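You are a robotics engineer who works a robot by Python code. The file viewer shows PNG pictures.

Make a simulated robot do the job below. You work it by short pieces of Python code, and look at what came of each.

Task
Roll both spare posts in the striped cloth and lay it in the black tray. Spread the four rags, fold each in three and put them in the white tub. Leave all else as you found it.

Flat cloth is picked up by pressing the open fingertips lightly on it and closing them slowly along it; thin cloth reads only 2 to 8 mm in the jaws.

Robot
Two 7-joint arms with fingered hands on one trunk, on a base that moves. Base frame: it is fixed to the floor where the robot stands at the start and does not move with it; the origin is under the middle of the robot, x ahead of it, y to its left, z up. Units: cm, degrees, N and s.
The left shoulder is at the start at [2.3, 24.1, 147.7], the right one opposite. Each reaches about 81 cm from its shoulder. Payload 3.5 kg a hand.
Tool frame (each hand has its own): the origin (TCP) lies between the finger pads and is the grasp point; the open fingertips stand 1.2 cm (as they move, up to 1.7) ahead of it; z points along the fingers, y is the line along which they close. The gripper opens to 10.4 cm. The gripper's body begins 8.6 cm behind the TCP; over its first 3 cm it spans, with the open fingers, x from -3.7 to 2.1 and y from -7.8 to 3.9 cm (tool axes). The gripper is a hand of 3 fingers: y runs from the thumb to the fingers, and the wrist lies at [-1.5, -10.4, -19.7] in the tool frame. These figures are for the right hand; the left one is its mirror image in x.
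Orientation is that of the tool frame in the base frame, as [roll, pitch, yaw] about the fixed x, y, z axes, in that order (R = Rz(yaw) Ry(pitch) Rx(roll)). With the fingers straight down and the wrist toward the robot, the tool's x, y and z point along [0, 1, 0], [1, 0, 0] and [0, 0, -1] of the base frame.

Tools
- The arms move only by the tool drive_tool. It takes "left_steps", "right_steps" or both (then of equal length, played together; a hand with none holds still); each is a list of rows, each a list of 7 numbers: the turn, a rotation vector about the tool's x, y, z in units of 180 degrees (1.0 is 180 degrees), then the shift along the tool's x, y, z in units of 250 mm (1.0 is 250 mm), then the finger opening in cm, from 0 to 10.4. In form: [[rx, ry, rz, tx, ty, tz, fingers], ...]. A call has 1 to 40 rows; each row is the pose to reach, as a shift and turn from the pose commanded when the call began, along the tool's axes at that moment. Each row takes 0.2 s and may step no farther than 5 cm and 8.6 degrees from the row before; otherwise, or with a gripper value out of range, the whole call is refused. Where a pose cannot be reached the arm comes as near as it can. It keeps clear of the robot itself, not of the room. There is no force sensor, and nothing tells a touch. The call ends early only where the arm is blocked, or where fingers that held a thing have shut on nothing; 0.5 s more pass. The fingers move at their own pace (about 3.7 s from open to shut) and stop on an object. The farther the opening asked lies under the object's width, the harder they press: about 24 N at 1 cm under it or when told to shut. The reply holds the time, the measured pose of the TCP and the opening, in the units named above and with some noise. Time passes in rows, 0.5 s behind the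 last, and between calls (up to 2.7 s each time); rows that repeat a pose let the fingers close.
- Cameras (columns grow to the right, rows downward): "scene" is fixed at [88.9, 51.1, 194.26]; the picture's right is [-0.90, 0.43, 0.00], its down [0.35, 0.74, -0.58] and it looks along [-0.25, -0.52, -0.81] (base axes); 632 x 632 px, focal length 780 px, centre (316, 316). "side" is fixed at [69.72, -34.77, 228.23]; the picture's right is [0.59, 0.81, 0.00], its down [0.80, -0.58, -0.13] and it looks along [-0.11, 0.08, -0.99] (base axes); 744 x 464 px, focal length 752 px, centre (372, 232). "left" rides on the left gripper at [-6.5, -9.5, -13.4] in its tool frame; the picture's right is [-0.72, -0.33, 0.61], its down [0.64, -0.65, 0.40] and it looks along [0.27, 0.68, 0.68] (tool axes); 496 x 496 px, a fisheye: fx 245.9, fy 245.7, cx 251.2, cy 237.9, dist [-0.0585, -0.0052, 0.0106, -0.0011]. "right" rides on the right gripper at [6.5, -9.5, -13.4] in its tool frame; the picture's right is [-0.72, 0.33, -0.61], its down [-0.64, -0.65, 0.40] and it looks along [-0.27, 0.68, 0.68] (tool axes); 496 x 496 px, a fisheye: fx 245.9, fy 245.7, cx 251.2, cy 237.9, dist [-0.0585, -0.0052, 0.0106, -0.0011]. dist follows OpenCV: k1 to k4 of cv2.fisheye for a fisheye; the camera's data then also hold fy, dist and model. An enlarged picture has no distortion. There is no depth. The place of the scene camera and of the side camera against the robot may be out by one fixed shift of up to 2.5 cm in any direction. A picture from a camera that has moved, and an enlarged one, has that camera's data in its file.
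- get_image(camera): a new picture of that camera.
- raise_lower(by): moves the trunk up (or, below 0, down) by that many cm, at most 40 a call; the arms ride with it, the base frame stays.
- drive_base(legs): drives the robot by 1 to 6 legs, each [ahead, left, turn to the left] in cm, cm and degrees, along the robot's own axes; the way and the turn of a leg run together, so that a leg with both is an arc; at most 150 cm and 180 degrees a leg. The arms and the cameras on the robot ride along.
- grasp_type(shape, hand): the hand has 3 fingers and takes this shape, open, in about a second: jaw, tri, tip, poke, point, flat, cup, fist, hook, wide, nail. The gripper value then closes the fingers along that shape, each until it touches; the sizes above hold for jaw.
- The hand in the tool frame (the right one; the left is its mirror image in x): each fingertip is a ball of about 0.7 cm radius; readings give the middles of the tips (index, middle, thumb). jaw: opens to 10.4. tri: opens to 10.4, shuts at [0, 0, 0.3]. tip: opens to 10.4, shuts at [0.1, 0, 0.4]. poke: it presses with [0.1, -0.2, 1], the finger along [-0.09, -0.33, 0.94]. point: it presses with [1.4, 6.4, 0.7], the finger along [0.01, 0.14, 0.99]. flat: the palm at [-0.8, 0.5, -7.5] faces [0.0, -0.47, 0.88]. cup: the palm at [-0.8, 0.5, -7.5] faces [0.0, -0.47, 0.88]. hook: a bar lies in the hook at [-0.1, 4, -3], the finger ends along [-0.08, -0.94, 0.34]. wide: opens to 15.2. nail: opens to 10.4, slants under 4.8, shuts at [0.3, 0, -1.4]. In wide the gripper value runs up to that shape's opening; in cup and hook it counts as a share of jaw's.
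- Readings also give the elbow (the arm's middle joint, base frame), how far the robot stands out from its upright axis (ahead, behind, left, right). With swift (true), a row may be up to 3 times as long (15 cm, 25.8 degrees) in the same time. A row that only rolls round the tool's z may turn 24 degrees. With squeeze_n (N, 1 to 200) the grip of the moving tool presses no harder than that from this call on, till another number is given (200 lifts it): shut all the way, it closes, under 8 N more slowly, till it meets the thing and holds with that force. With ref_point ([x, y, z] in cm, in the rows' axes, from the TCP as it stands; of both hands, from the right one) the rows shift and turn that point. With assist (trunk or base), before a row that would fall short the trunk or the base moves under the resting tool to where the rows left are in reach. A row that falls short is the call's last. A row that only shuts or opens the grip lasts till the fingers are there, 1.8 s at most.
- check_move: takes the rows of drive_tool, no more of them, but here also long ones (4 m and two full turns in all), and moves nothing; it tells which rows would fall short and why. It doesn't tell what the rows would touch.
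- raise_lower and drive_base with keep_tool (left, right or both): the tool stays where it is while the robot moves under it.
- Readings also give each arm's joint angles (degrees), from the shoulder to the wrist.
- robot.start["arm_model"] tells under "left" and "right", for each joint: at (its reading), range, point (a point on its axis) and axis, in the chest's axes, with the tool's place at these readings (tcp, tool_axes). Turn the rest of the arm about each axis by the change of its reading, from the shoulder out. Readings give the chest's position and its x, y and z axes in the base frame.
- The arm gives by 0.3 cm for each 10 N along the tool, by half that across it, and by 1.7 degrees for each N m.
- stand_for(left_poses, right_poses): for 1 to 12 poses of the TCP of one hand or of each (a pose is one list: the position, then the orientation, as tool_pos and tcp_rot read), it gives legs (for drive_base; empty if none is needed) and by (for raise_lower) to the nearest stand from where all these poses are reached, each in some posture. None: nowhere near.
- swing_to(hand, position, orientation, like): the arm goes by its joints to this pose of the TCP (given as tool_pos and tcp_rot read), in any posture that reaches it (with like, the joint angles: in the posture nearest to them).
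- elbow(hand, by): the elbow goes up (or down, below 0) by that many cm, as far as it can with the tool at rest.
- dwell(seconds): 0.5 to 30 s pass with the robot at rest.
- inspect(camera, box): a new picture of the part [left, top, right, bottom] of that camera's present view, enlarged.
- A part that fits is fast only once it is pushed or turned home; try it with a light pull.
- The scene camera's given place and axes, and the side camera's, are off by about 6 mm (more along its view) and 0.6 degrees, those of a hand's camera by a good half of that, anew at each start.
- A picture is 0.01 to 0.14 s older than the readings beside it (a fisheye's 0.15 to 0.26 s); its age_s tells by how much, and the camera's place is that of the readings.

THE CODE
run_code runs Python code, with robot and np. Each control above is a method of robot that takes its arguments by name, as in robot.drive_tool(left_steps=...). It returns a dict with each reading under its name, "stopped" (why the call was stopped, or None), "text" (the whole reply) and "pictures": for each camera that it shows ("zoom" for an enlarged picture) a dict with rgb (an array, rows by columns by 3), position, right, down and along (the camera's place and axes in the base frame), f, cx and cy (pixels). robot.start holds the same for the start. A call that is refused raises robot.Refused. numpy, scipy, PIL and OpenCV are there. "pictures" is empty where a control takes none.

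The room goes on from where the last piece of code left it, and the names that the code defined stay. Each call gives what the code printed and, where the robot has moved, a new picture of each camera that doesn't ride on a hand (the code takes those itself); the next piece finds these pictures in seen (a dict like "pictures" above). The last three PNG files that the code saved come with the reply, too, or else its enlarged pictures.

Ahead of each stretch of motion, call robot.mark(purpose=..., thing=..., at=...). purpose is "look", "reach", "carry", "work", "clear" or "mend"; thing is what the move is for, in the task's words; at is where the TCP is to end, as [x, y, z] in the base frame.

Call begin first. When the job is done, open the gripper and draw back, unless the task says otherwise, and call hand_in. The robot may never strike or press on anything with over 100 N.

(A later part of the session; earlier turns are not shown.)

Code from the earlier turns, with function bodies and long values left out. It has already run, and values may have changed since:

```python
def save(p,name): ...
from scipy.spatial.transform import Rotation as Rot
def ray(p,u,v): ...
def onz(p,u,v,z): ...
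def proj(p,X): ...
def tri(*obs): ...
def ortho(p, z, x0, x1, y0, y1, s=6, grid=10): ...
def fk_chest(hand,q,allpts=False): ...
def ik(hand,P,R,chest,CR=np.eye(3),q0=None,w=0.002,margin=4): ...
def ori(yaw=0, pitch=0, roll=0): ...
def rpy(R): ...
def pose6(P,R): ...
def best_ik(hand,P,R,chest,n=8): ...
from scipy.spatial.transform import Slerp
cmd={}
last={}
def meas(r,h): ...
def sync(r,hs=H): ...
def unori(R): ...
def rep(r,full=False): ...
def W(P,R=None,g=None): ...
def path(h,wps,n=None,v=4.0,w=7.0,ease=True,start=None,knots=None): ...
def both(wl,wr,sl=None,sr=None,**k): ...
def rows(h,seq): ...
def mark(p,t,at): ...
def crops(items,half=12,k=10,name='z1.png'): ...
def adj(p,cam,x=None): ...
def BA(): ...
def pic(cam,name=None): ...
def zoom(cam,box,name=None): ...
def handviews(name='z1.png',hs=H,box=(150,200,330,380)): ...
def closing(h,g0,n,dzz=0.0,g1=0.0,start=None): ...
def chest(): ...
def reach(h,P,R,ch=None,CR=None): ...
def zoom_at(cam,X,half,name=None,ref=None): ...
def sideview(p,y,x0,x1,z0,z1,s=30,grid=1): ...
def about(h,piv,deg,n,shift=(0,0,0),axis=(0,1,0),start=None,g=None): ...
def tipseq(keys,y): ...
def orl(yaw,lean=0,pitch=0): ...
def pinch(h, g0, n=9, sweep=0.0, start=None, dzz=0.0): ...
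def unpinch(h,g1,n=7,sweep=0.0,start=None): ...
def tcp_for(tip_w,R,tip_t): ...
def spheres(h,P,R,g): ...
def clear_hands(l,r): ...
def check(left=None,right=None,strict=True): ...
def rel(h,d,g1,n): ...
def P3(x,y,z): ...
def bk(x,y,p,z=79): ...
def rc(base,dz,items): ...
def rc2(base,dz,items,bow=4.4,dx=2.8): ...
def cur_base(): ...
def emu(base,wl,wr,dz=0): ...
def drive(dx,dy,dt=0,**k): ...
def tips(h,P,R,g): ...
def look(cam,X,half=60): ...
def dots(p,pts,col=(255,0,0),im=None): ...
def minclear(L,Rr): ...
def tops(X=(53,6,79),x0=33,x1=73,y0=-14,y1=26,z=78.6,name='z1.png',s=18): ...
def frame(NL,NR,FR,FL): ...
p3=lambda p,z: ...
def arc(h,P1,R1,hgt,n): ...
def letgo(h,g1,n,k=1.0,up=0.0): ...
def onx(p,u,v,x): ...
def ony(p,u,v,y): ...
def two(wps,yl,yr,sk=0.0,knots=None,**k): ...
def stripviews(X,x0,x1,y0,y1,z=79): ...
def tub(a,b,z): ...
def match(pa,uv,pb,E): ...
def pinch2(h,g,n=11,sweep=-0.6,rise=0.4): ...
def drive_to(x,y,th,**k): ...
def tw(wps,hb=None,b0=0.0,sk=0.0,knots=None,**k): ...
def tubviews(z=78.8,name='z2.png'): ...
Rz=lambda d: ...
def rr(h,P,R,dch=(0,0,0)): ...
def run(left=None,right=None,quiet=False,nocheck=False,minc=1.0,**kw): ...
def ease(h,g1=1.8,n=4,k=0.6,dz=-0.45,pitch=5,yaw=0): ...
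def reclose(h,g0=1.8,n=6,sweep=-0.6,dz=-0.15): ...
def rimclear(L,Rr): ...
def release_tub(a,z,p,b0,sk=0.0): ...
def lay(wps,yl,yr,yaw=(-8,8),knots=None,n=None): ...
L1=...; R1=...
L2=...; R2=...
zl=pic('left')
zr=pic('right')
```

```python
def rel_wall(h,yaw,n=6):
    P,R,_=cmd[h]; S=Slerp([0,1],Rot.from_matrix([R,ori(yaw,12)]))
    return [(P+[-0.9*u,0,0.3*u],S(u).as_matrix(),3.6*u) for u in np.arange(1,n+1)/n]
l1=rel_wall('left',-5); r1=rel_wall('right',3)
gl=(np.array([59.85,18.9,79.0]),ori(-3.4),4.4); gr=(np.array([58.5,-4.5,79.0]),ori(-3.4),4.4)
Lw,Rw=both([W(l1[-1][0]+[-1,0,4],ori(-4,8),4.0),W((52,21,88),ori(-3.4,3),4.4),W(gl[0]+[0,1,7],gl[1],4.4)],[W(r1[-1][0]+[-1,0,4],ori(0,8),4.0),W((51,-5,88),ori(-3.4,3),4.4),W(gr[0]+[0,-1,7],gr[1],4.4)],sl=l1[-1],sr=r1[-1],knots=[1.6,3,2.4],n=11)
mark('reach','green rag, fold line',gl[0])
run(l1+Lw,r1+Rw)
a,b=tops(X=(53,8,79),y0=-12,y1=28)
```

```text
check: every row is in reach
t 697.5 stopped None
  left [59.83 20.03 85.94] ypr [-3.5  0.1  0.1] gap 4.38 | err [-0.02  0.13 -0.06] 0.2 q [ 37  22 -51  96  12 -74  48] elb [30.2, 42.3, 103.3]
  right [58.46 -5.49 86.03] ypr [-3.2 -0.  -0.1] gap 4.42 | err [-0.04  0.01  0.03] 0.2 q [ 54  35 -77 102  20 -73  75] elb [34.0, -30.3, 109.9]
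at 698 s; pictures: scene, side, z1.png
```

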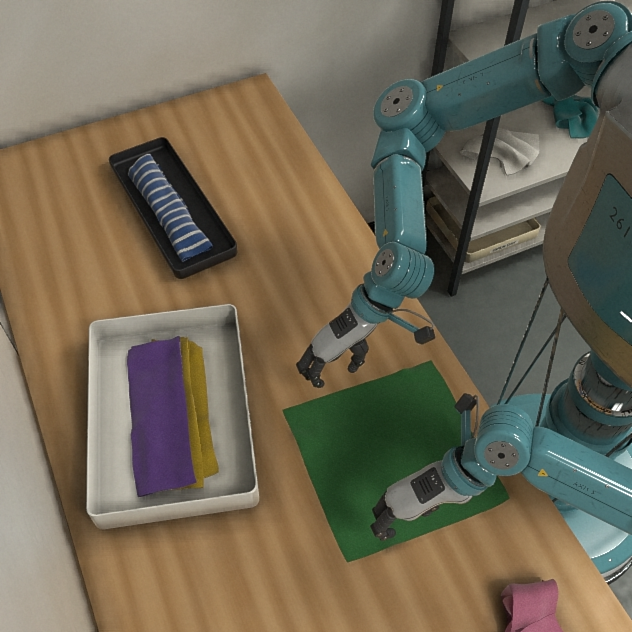

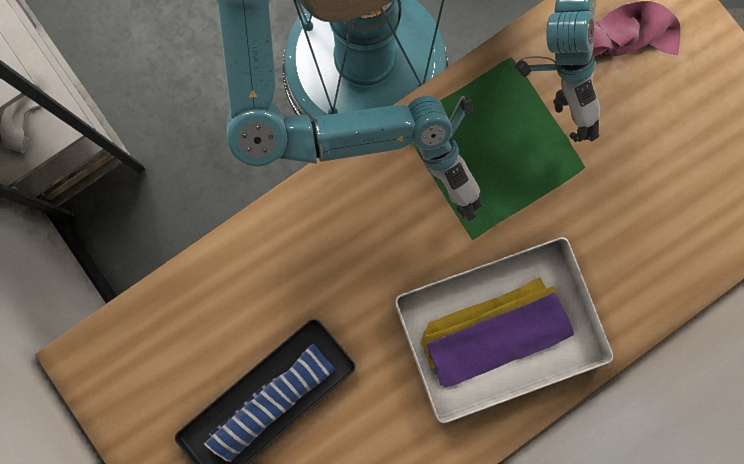

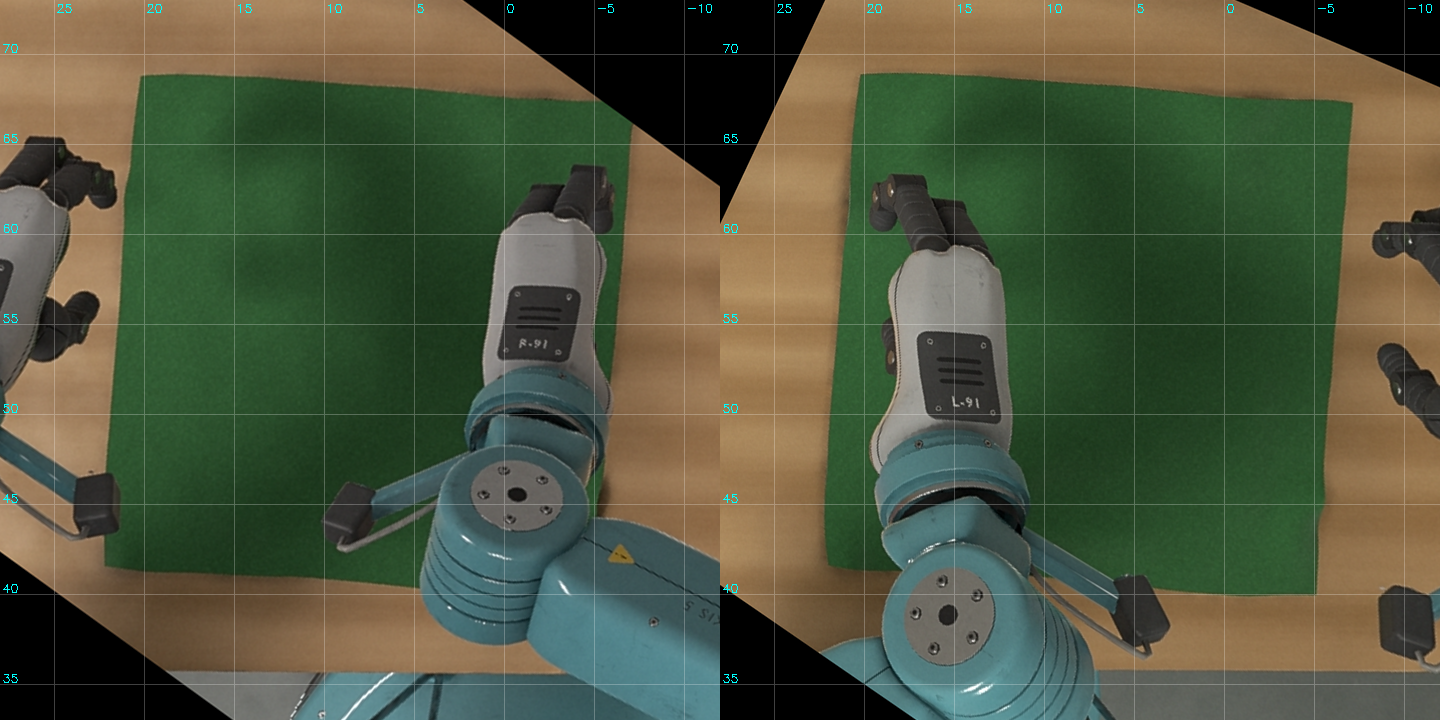

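```python
gl=(np.array([59.7,18.85,79.0]),ori(-4),4.4); gr=(np.array([58.3,-4.45,79.0]),ori(-4),4.4)
L,Rr=both([W(gl[0]+[0,0,2.5],gl[1],4.4),gl],[W(gr[0]+[0,0,2.5],gr[1],4.4),gr],knots=[3,2.2],n=6)
L+=pinch2('left',gl); Rr+=pinch2('right',gr)
run(L,Rr,squeeze_n=20)
print(last['left_fingertips'],last['right_fingertips'])
handviews('z1.png',box=(170,210,320,360)); a,b=tops(X=(53,8,79),y0=-12,y1=28,name='z2.png')
```

```text
check: every row is in reach
t 701.4 stopped None
  left [58.42 19.11 79.36] ypr [-3.9 -0.   0.1] gap 0.83 | err [ 0.04  0.17 -0.04] 0.1 q [ 32  20 -53  88   5 -64  50] elb [28.2, 40.8, 101.4]
  right [57.01 -4.38 79.4 ] ypr [-3.8 -0.  -0.1] gap 0.59 | err [ 0.03 -0.02  0.  ] 0.2 q [ 48  31 -80  93  12 -67  80] elb [32.7, -28.2, 107.0]
[[-0.57, 1.05, 0.28], [0.98, 0.73, 0.11], [-0.19, -0.33, -0.04]] [[0.63, 0.83, 0.37], [-1.15, 0.65, 0.16], [0.13, -0.23, -0.08]]
at 702 s; pictures: scene, side, z1.png, z2.png
```

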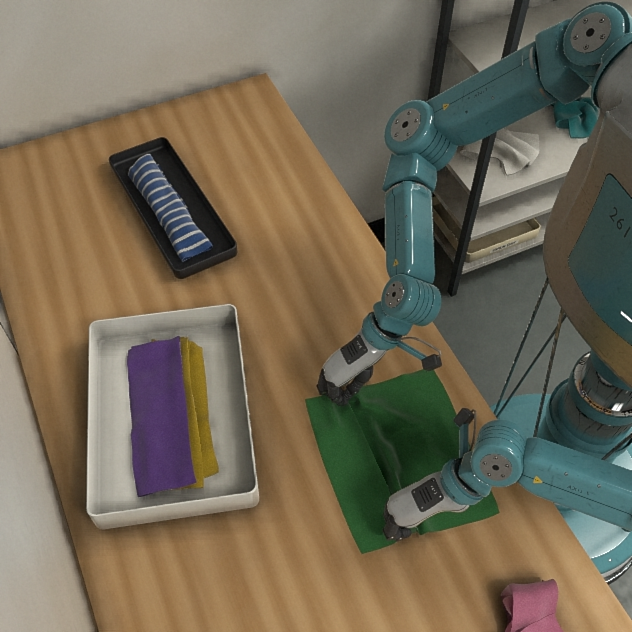

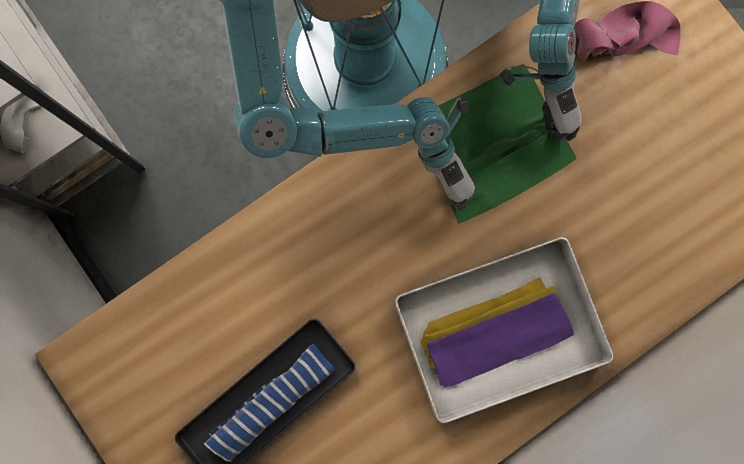

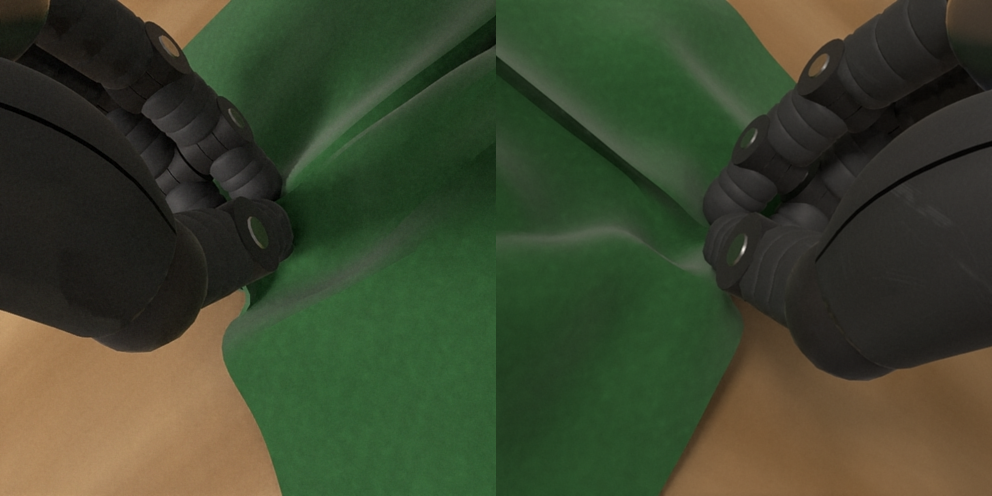

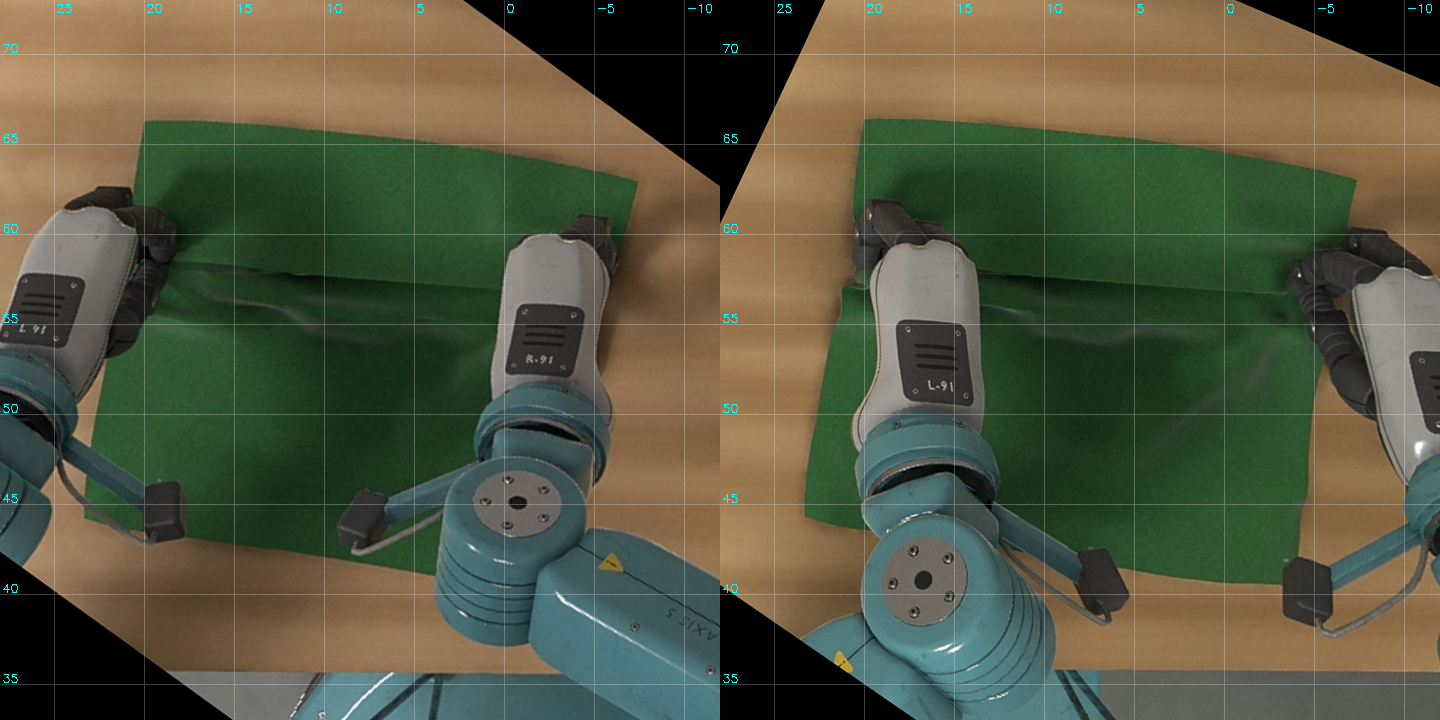

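```python
def tryrun(*a,**k):
    try: run(*a,**k); return True
    except RuntimeError as e:
        if 'stopped' in str(e): print('STOPPED'); return False
        raise
_rep=rep
def rep(r,full=False): return _rep(r,False)
L,Rr=both([W(cmd['left'][0]+[-0.2,0,2.2])],[W(cmd['right'][0]+[-0.2,0,2.2])],n=5)
tryrun(L,Rr)
print(last['left_fingertips'],last['right_fingertips'])
handviews('z1.png',box=(150,190,340,380)); a,b=tops(X=(53,8,79),y0=-12,y1=28,name='z2.png')
```

```text
check: every row is in reach
t 703.2 stopped None
  left [58.16 19.04 81.62] ypr [-3.9 -0.   0.1] gap 0.27 | err [-0.02  0.1   0.02] 0.1 q [ 33  21 -54  92   7 -68  50] elb [28.6, 41.5, 102.0]
  right [56.74 -4.35 81.61] ypr [-3.8 -0.  -0.1] gap 0.29 | err [-0.04  0.01  0.01] 0.2 q [ 49  32 -79  98  13 -70  79] elb [32.9, -28.9, 107.7]
[[-0.32, 0.89, 0.41], [0.98, 0.31, 0.13], [-0.24, -0.31, 0.08]] [[0.88, 0.62, 0.29], [-1.15, 0.65, 0.16], [0.03, 0.08, 0.0]]
at 704 s; pictures: scene, side, z1.png, z2.png
```

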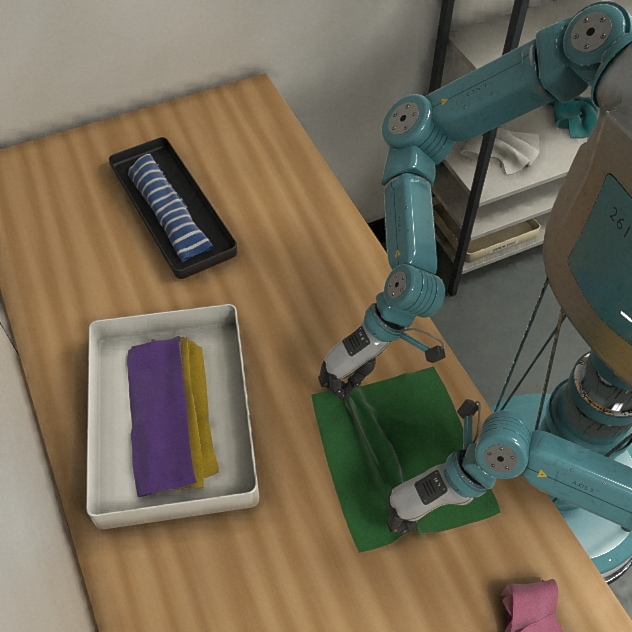

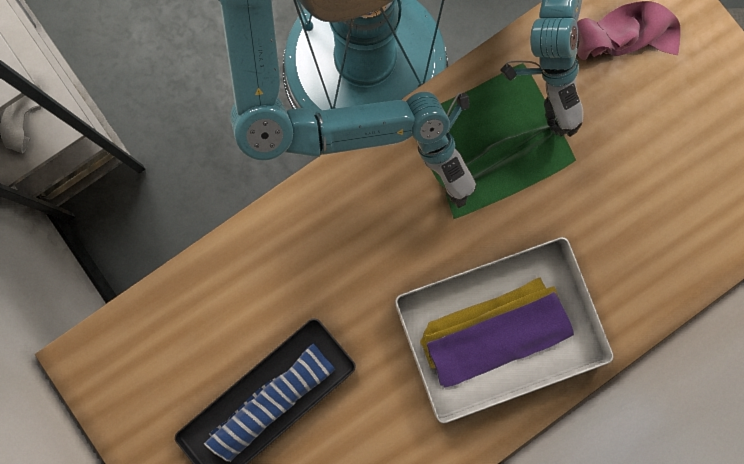

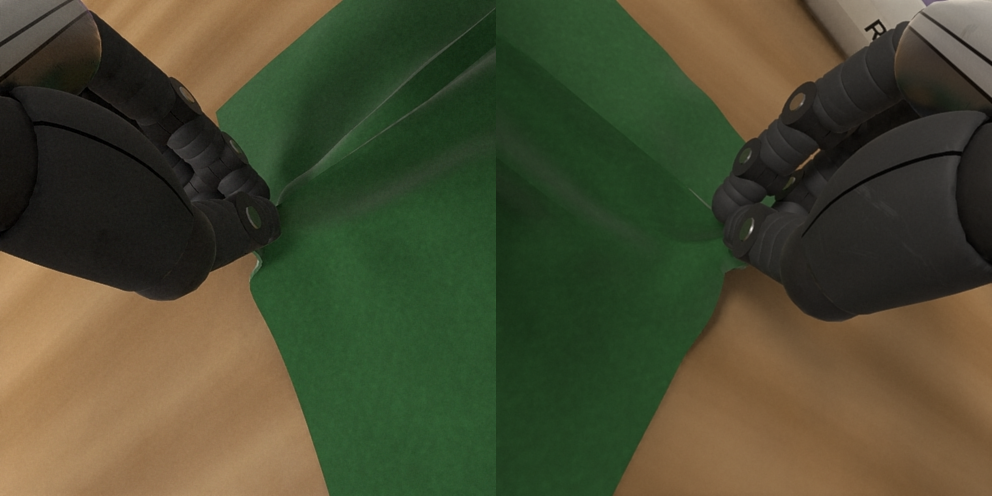

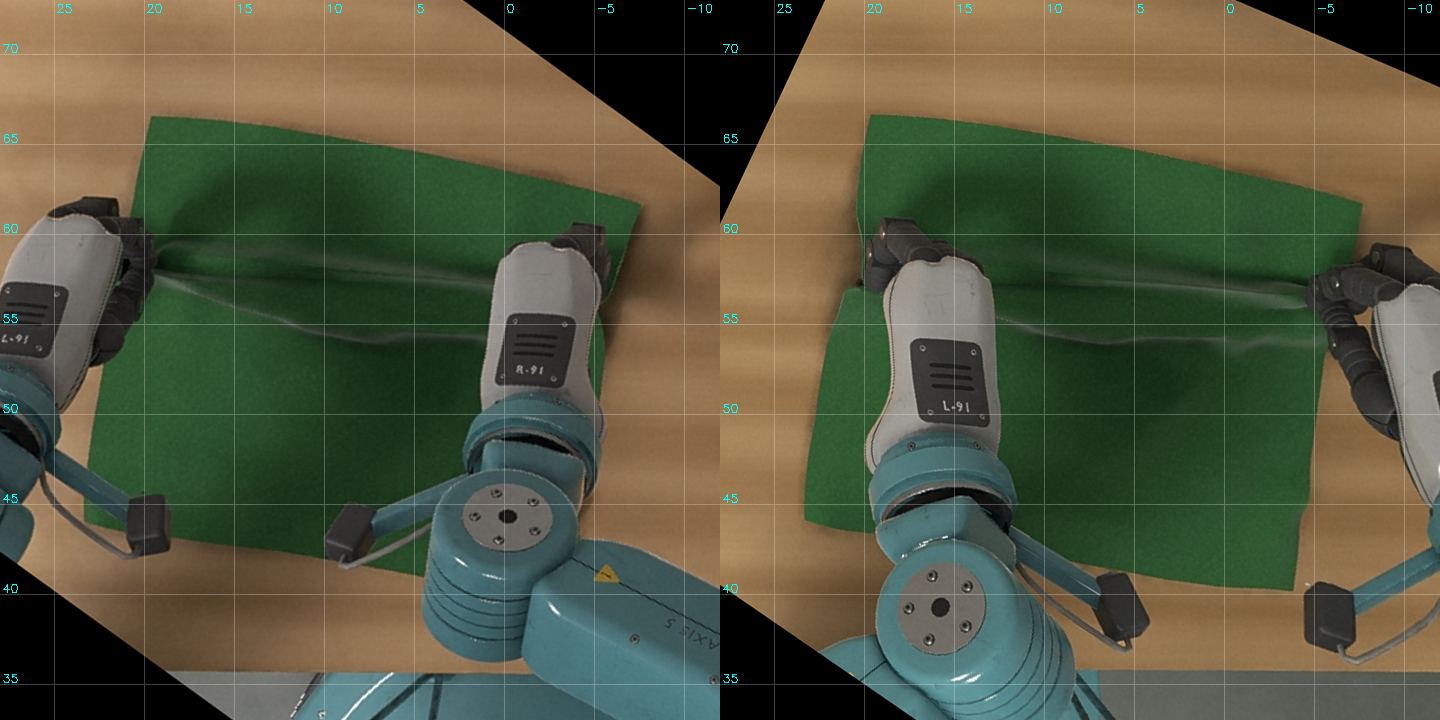

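```python
P0=np.array([57.2,-4.4,79.35]); R0r=ori(-4)
s=path('right',[W(P0,R0r,0)],n=3)
s+=[(P+[0,0,-0.15],R,g) for P,R,g in unpinch('right',4.4,8,-0.5,start=s[-1])]
s+=path('right',[W(s[-1][0]+[0,0,3.5],R0r,4.4)],start=s[-1],n=3)
mark('mend','green rag, fold line',P0)
run(right=s)
handviews('z1.png',box=(130,170,350,390)); a,b=tops(X=(53,8,79),y0=-12,y1=28,name='z2.png')
```

```text
check: every row is in reach
t 706.9 stopped None
  left [58.17 19.05 81.61] ypr [-3.9 -0.   0.1] gap 0.25 | err [-0.01  0.11  0.01] 0.1 q [ 33  21 -54  93   7 -69  50] elb [28.6, 41.6, 101.9]
  right [58.25 -4.48 82.67] ypr [-3.8 -0.  -0.1] gap 4.33 | err [-0.05 -0.   -0.03] 0.2 q [ 51  32 -78  96  16 -70  77] elb [33.7, -28.8, 108.29]
at 707 s; pictures: scene, side, z1.png, z2.png
```

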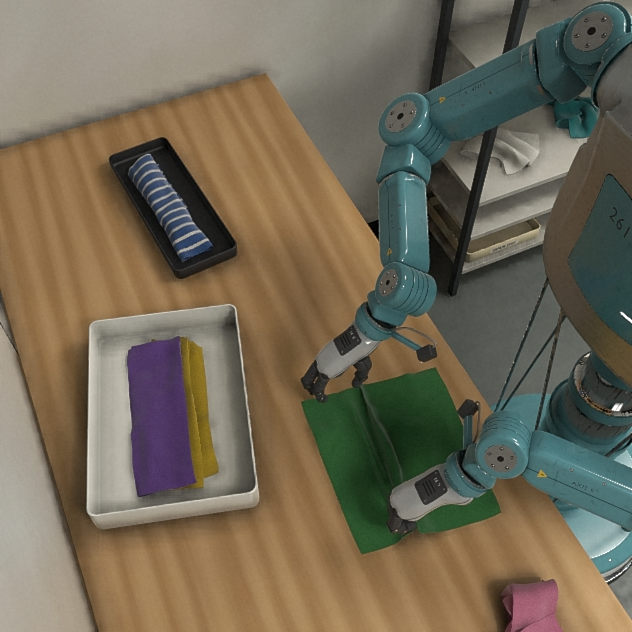

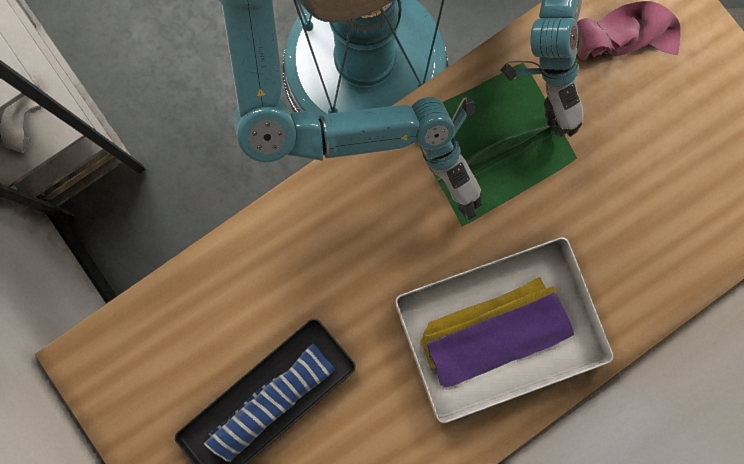

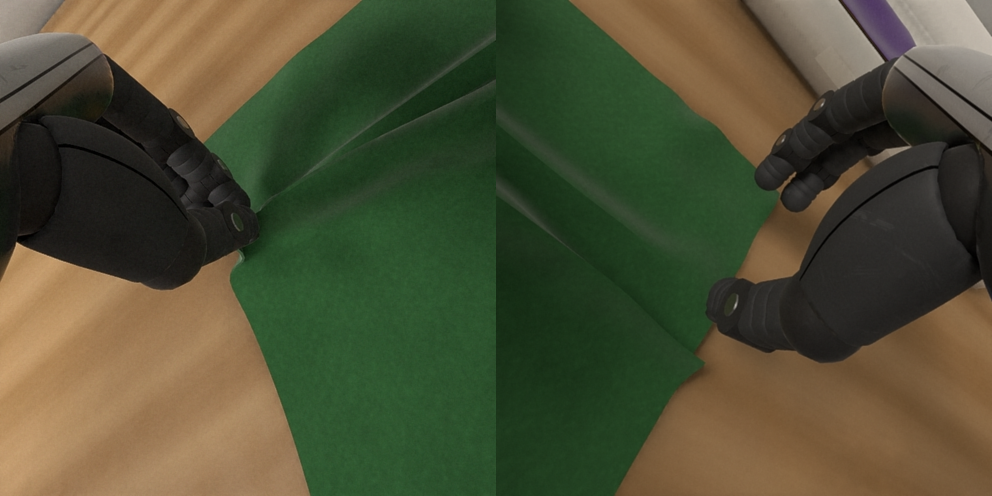

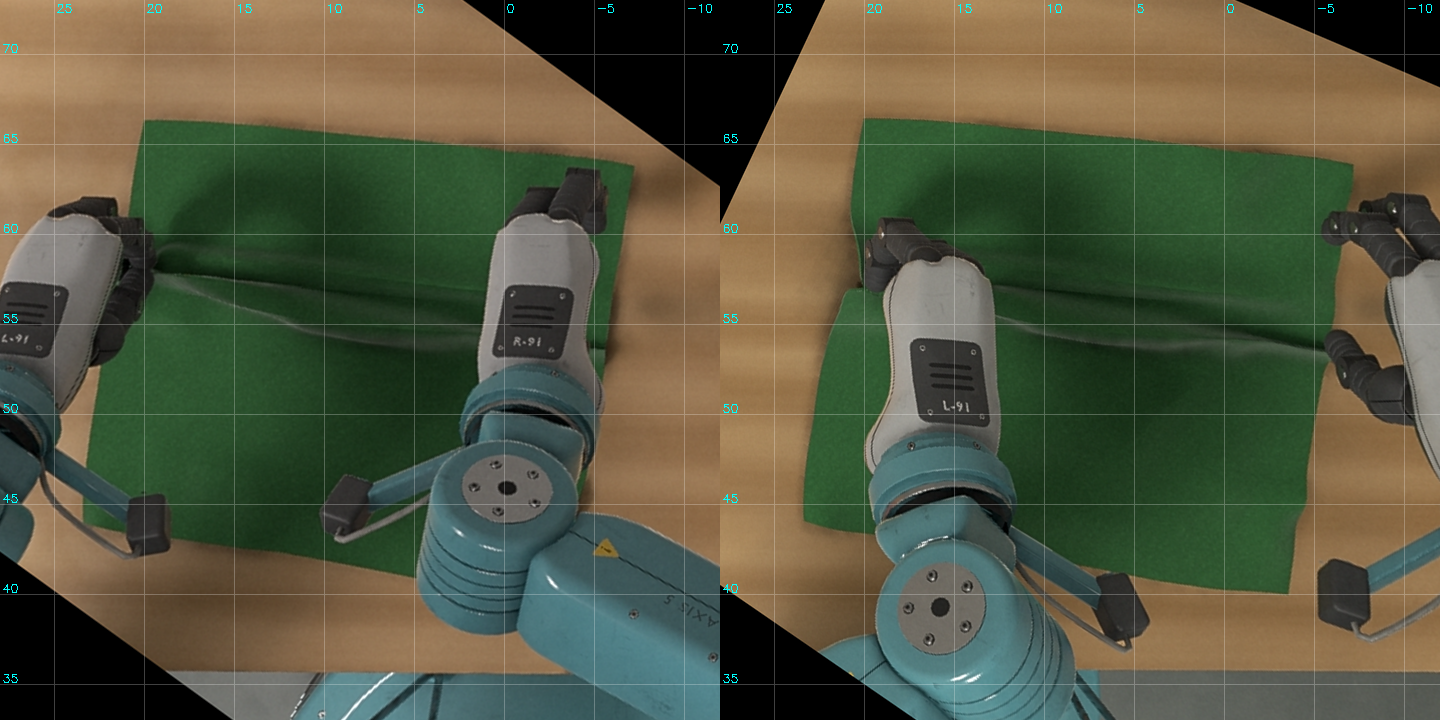

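```python
Rq=ori(-5); yh=Rq[:,1]
Pr=np.array([53.8,-3.7,79.15]); Pl=np.array([58.3,19.0,79.2])
r=path('right',[W(Pr+[0.4,0,2.6],Rq,1.8),W(Pr,Rq,1.6)],n=8,knots=[5,3])
l=path('left',[W(Pl+[0,0,0.1],Rq,0)],n=8)
for g in np.linspace(1.6,5.6,10)[1:]: r.append((Pr+yh*0.5*(g-1.6)*0.8,Rq,g))
for g in np.linspace(0,5.4,10)[1:]: l.append((Pl+yh*0.5*g*0.1,Rq,g))
l+=path('left',[W(l[-1][0]+[0,0,3.5],Rq,5.0)],start=l[-1],n=3); r+=path('right',[W(r[-1][0]+[0.6,0,3.5],Rq,5.2)],start=r[-1],n=3)
mark('mend','green rag, fold line',Pr)
run(l,r)
handviews('z1.png',box=(130,170,350,390)); a,b=tops(X=(53,8,79),y0=-12,y1=28,name='z2.png')
```

```text
check: every row is in reach
t 712.0 stopped None
  left [58.53 19.1  82.64] ypr [-4.9 -0.  -0. ] gap 4.94 | err [-0.04  0.12 -0.06] 0.1 q [ 34  21 -53  94   8 -69  48] elb [28.9, 41.7, 102.2]
  right [56.02 -3.77 82.61] ypr [-4.8  0.1  0. ] gap 5.15 | err [ 0.03  0.07 -0.04] 0.2 q [ 48  32 -78 101  13 -74  80] elb [32.8, -28.8, 107.5]
at 712 s; pictures: scene, side, z1.png, z2.png
```

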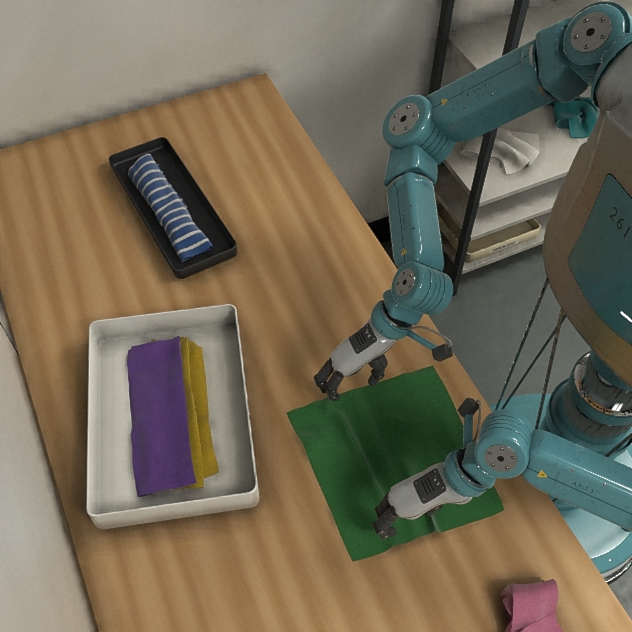

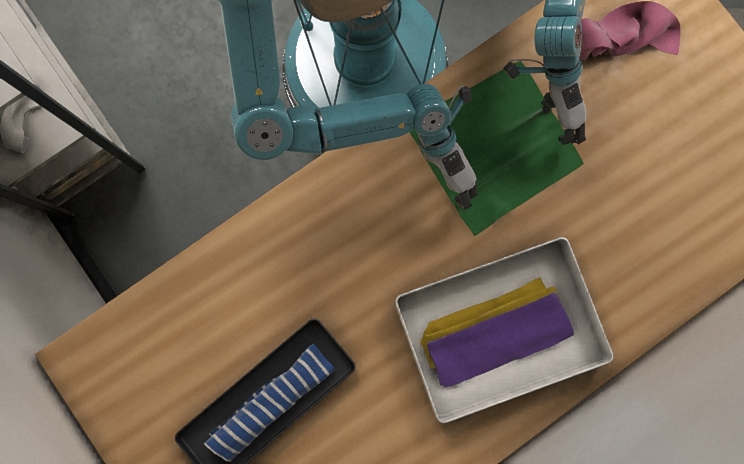

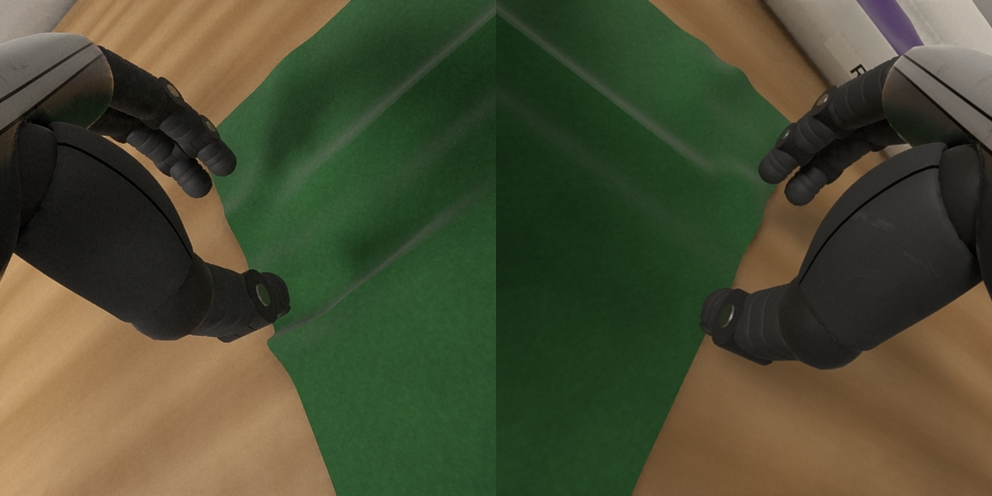

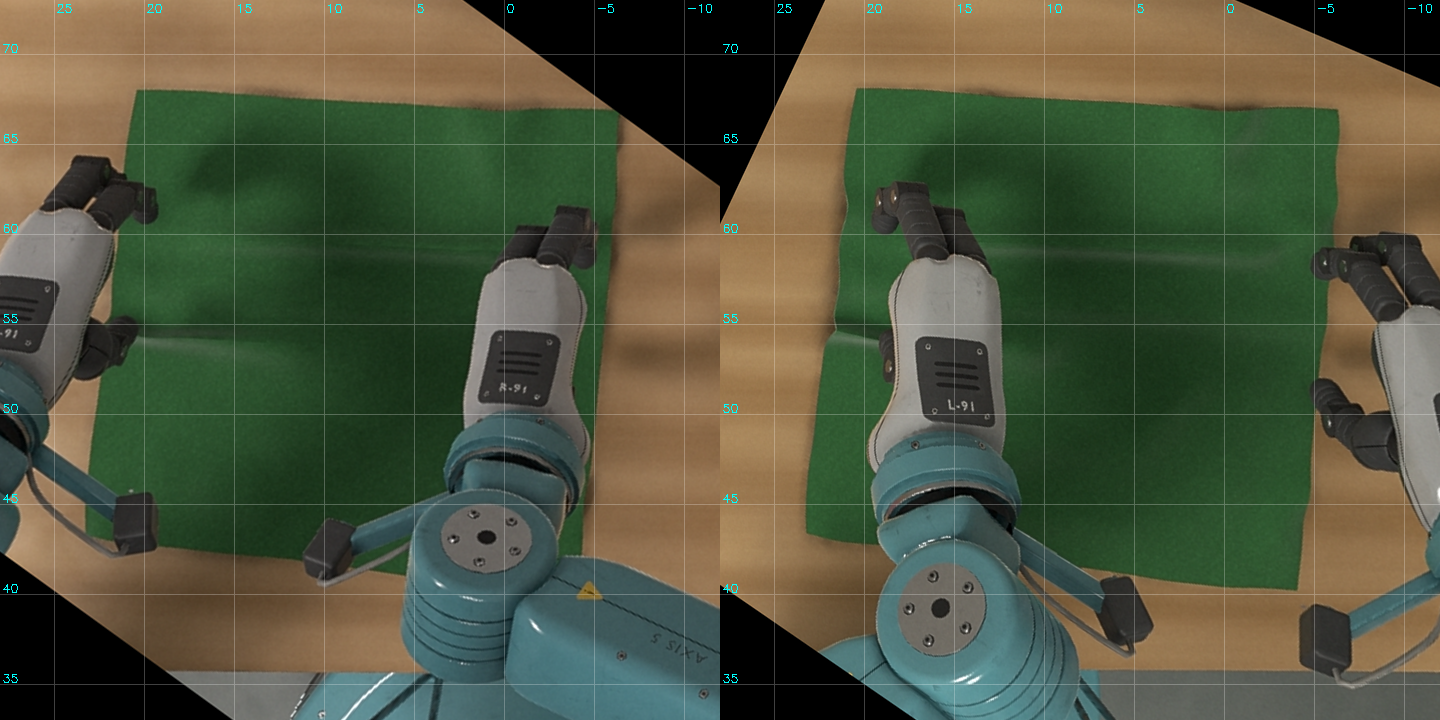

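```python
gl=(np.array([59.3,19.2,79.08]),ori(-4),4.0); gr=(np.array([58.2,-3.9,79.08]),ori(-4),4.0)
L,Rr=both([W(gl[0]+[0,0,2.2],gl[1],4.0),gl],[W(gr[0]+[0,0,2.2],gr[1],4.0),gr],knots=[3,2.2],n=6)
L+=pinch2('left',gl,n=11,sweep=-0.3,rise=0.35); Rr+=pinch2('right',gr,n=11,sweep=-0.3,rise=0.35)
mark('reach','green rag, fold line',gl[0])
run(L,Rr,squeeze_n=20)
print(last['left_fingertips'],last['right_fingertips'])
handviews('z1.png',box=(170,210,320,360)); a,b=tops(X=(53,8,79),y0=-12,y1=28,name='z2.png')
```

```text
check: every row is in reach
t 717.0 stopped None
  left [58.72 19.4  79.43] ypr [-3.9 -0.1  0. ] gap 0.78 | err [0.02 0.16 0.  ] 0.1 q [ 33  20 -54  87   6 -64  50] elb [28.6, 41.1, 101.8]
  right [57.64 -3.77 79.43] ypr [-4.3 -0.  -0. ] gap 0.84 | err [0.04 0.09 0.  ] 0.3 q [ 48  29 -80  92  12 -67  79] elb [33.1, -27.5, 106.8]
[[-0.56, 0.96, 0.34], [1.09, 0.74, 0.18], [-0.14, -0.5, 0.11]] [[0.42, 1.01, 0.28], [-1.08, 1.0, 0.33], [0.14, -0.34, 0.09]]
at 717 s; pictures: scene, side, z1.png, z2.png
```

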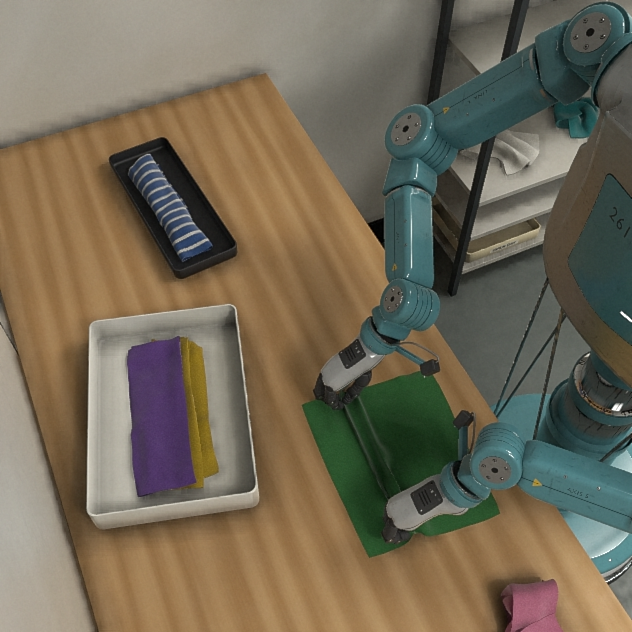

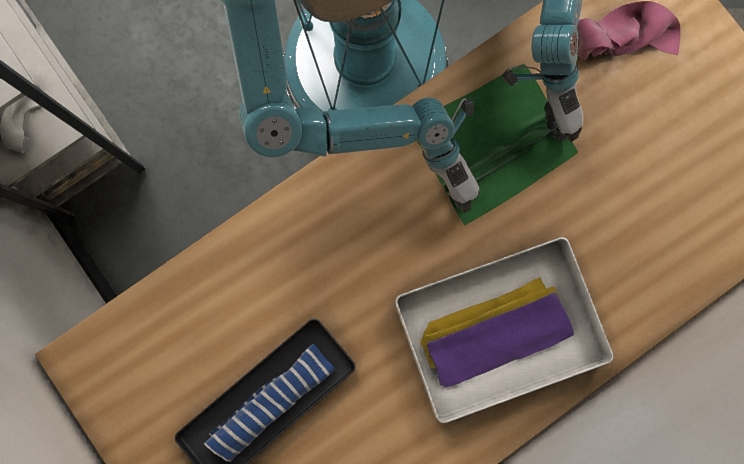

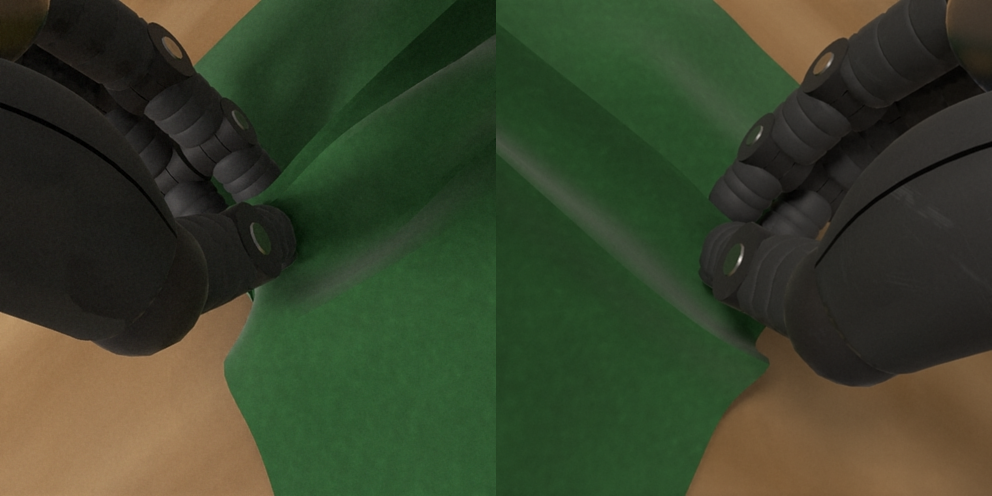

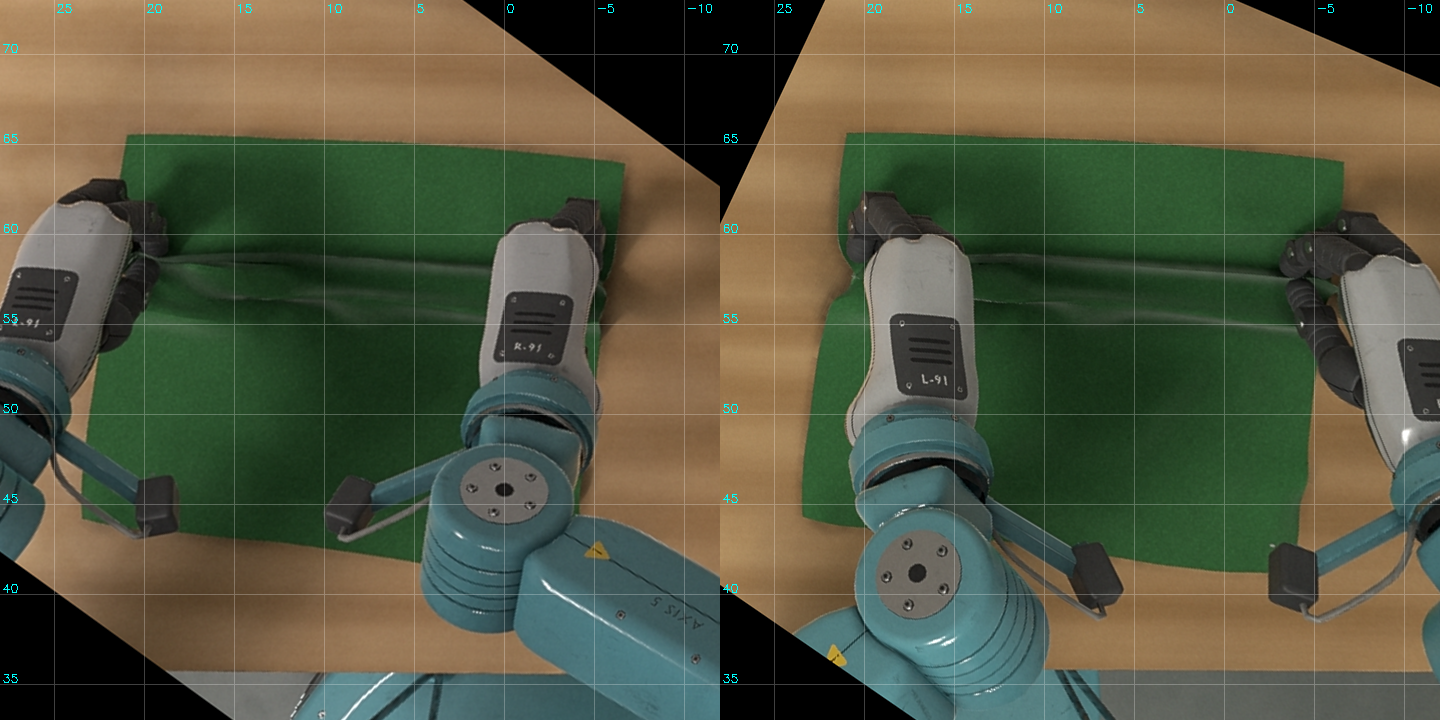

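```python
mark('work','green rag (fold in three)',(45.5,20.6,80.5))
L=arc('left',(45.5,20.7,80.5),ori(-6,10),6.4,15); Rr=arc('right',(43.0,-2.3,80.5),ori(-6,10),6.4,15)
tryrun(L,Rr)
a,b=tops(X=(50,9,79),x0=33,x1=63,y0=-10,y1=28,name='z2.png'); handviews('z1.png',box=(120,170,340,390))
```

```text
check: every row is in reach
t 720.4 stopped None
  left [45.52 20.76 80.52] ypr [-5.9 10.2  0. ] gap 0.18 | err [0.02 0.06 0.02] 0.2 q [ 11  34 -58 117 -19 -66  65] elb [17.7, 47.7, 100.6]
  right [43.01 -2.2  80.5 ] ypr [-5.9 10.1 -0.1] gap 0.52 | err [0.01 0.1  0.  ] 0.2 q [ 35  34 -92 118 -18 -89  98] elb [27.1, -29.6, 103.6]
at 721 s; pictures: scene, side, z2.png, z1.png
```

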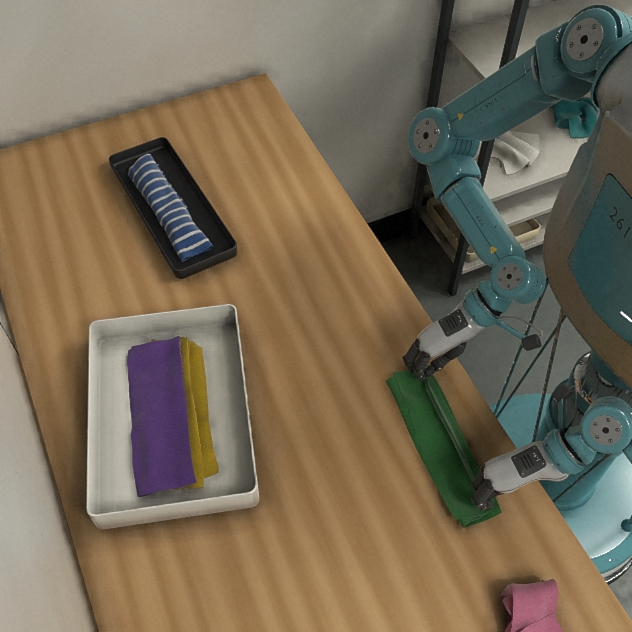

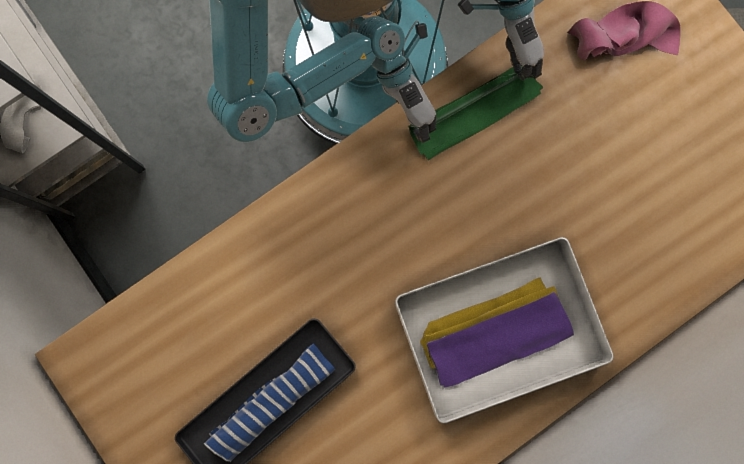

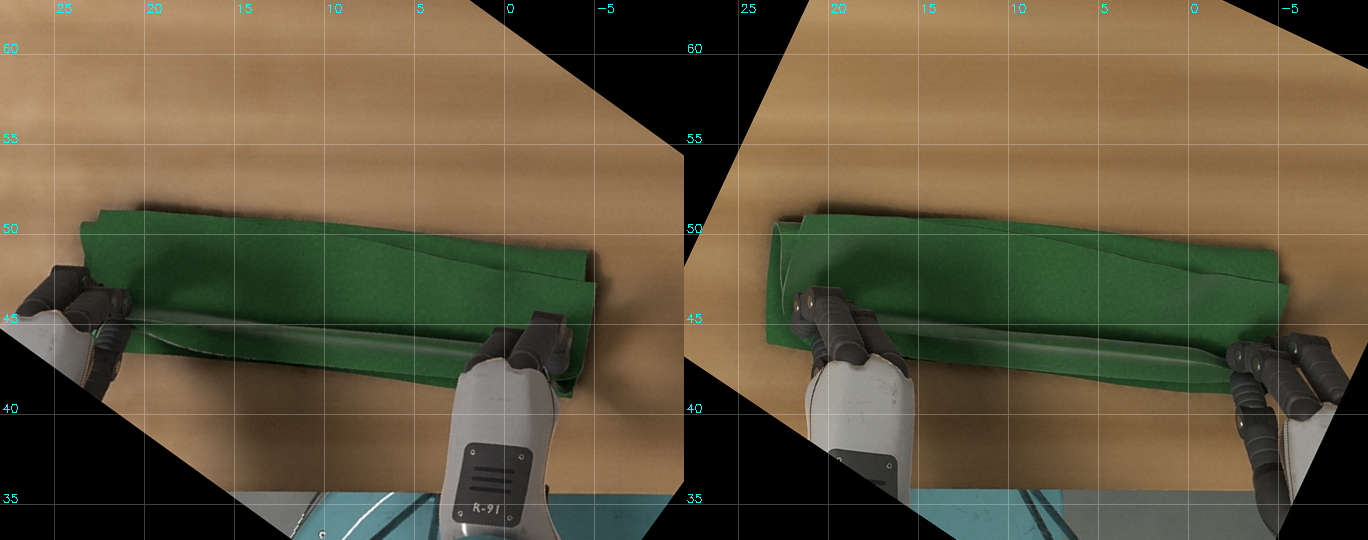

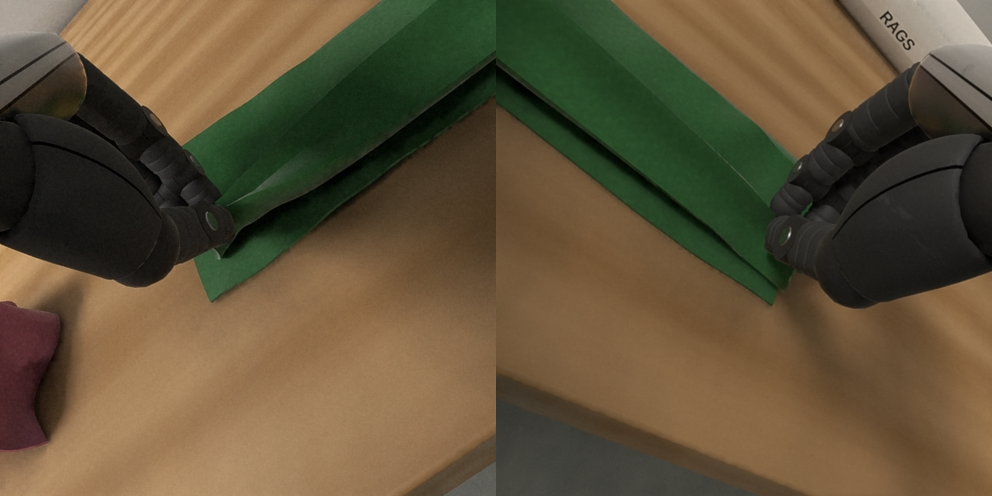

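```python
run(ease('left',1.5,4,0.2,-0.55,4,-6),ease('right',1.5,4,0.2,-0.55,4,-6))
handviews('z1.png',box=(170,210,320,360)); a,b=tops(X=(50,9,79),x0=33,x1=63,y0=-10,y1=28,name='z2.png')
```

```text
check: every row is in reach
t 721.8 stopped None
  left [45.68 20.73 79.95] ypr [-5.9  4.  -0. ] gap 1.41 | err [0.03 0.05 0.  ] 0.1 q [ 15  33 -59 115 -10 -69  62] elb [19.7, 47.3, 100.8]
  right [43.17 -2.21 79.93] ypr [-5.9  3.9  0.1] gap 1.39 | err [ 0.02  0.11 -0.02] 0.2 q [ 36  34 -89 117  -9 -87  95] elb [27.69, -29.8, 104.1]
at 722 s; pictures: scene, side, z1.png, z2.png
```

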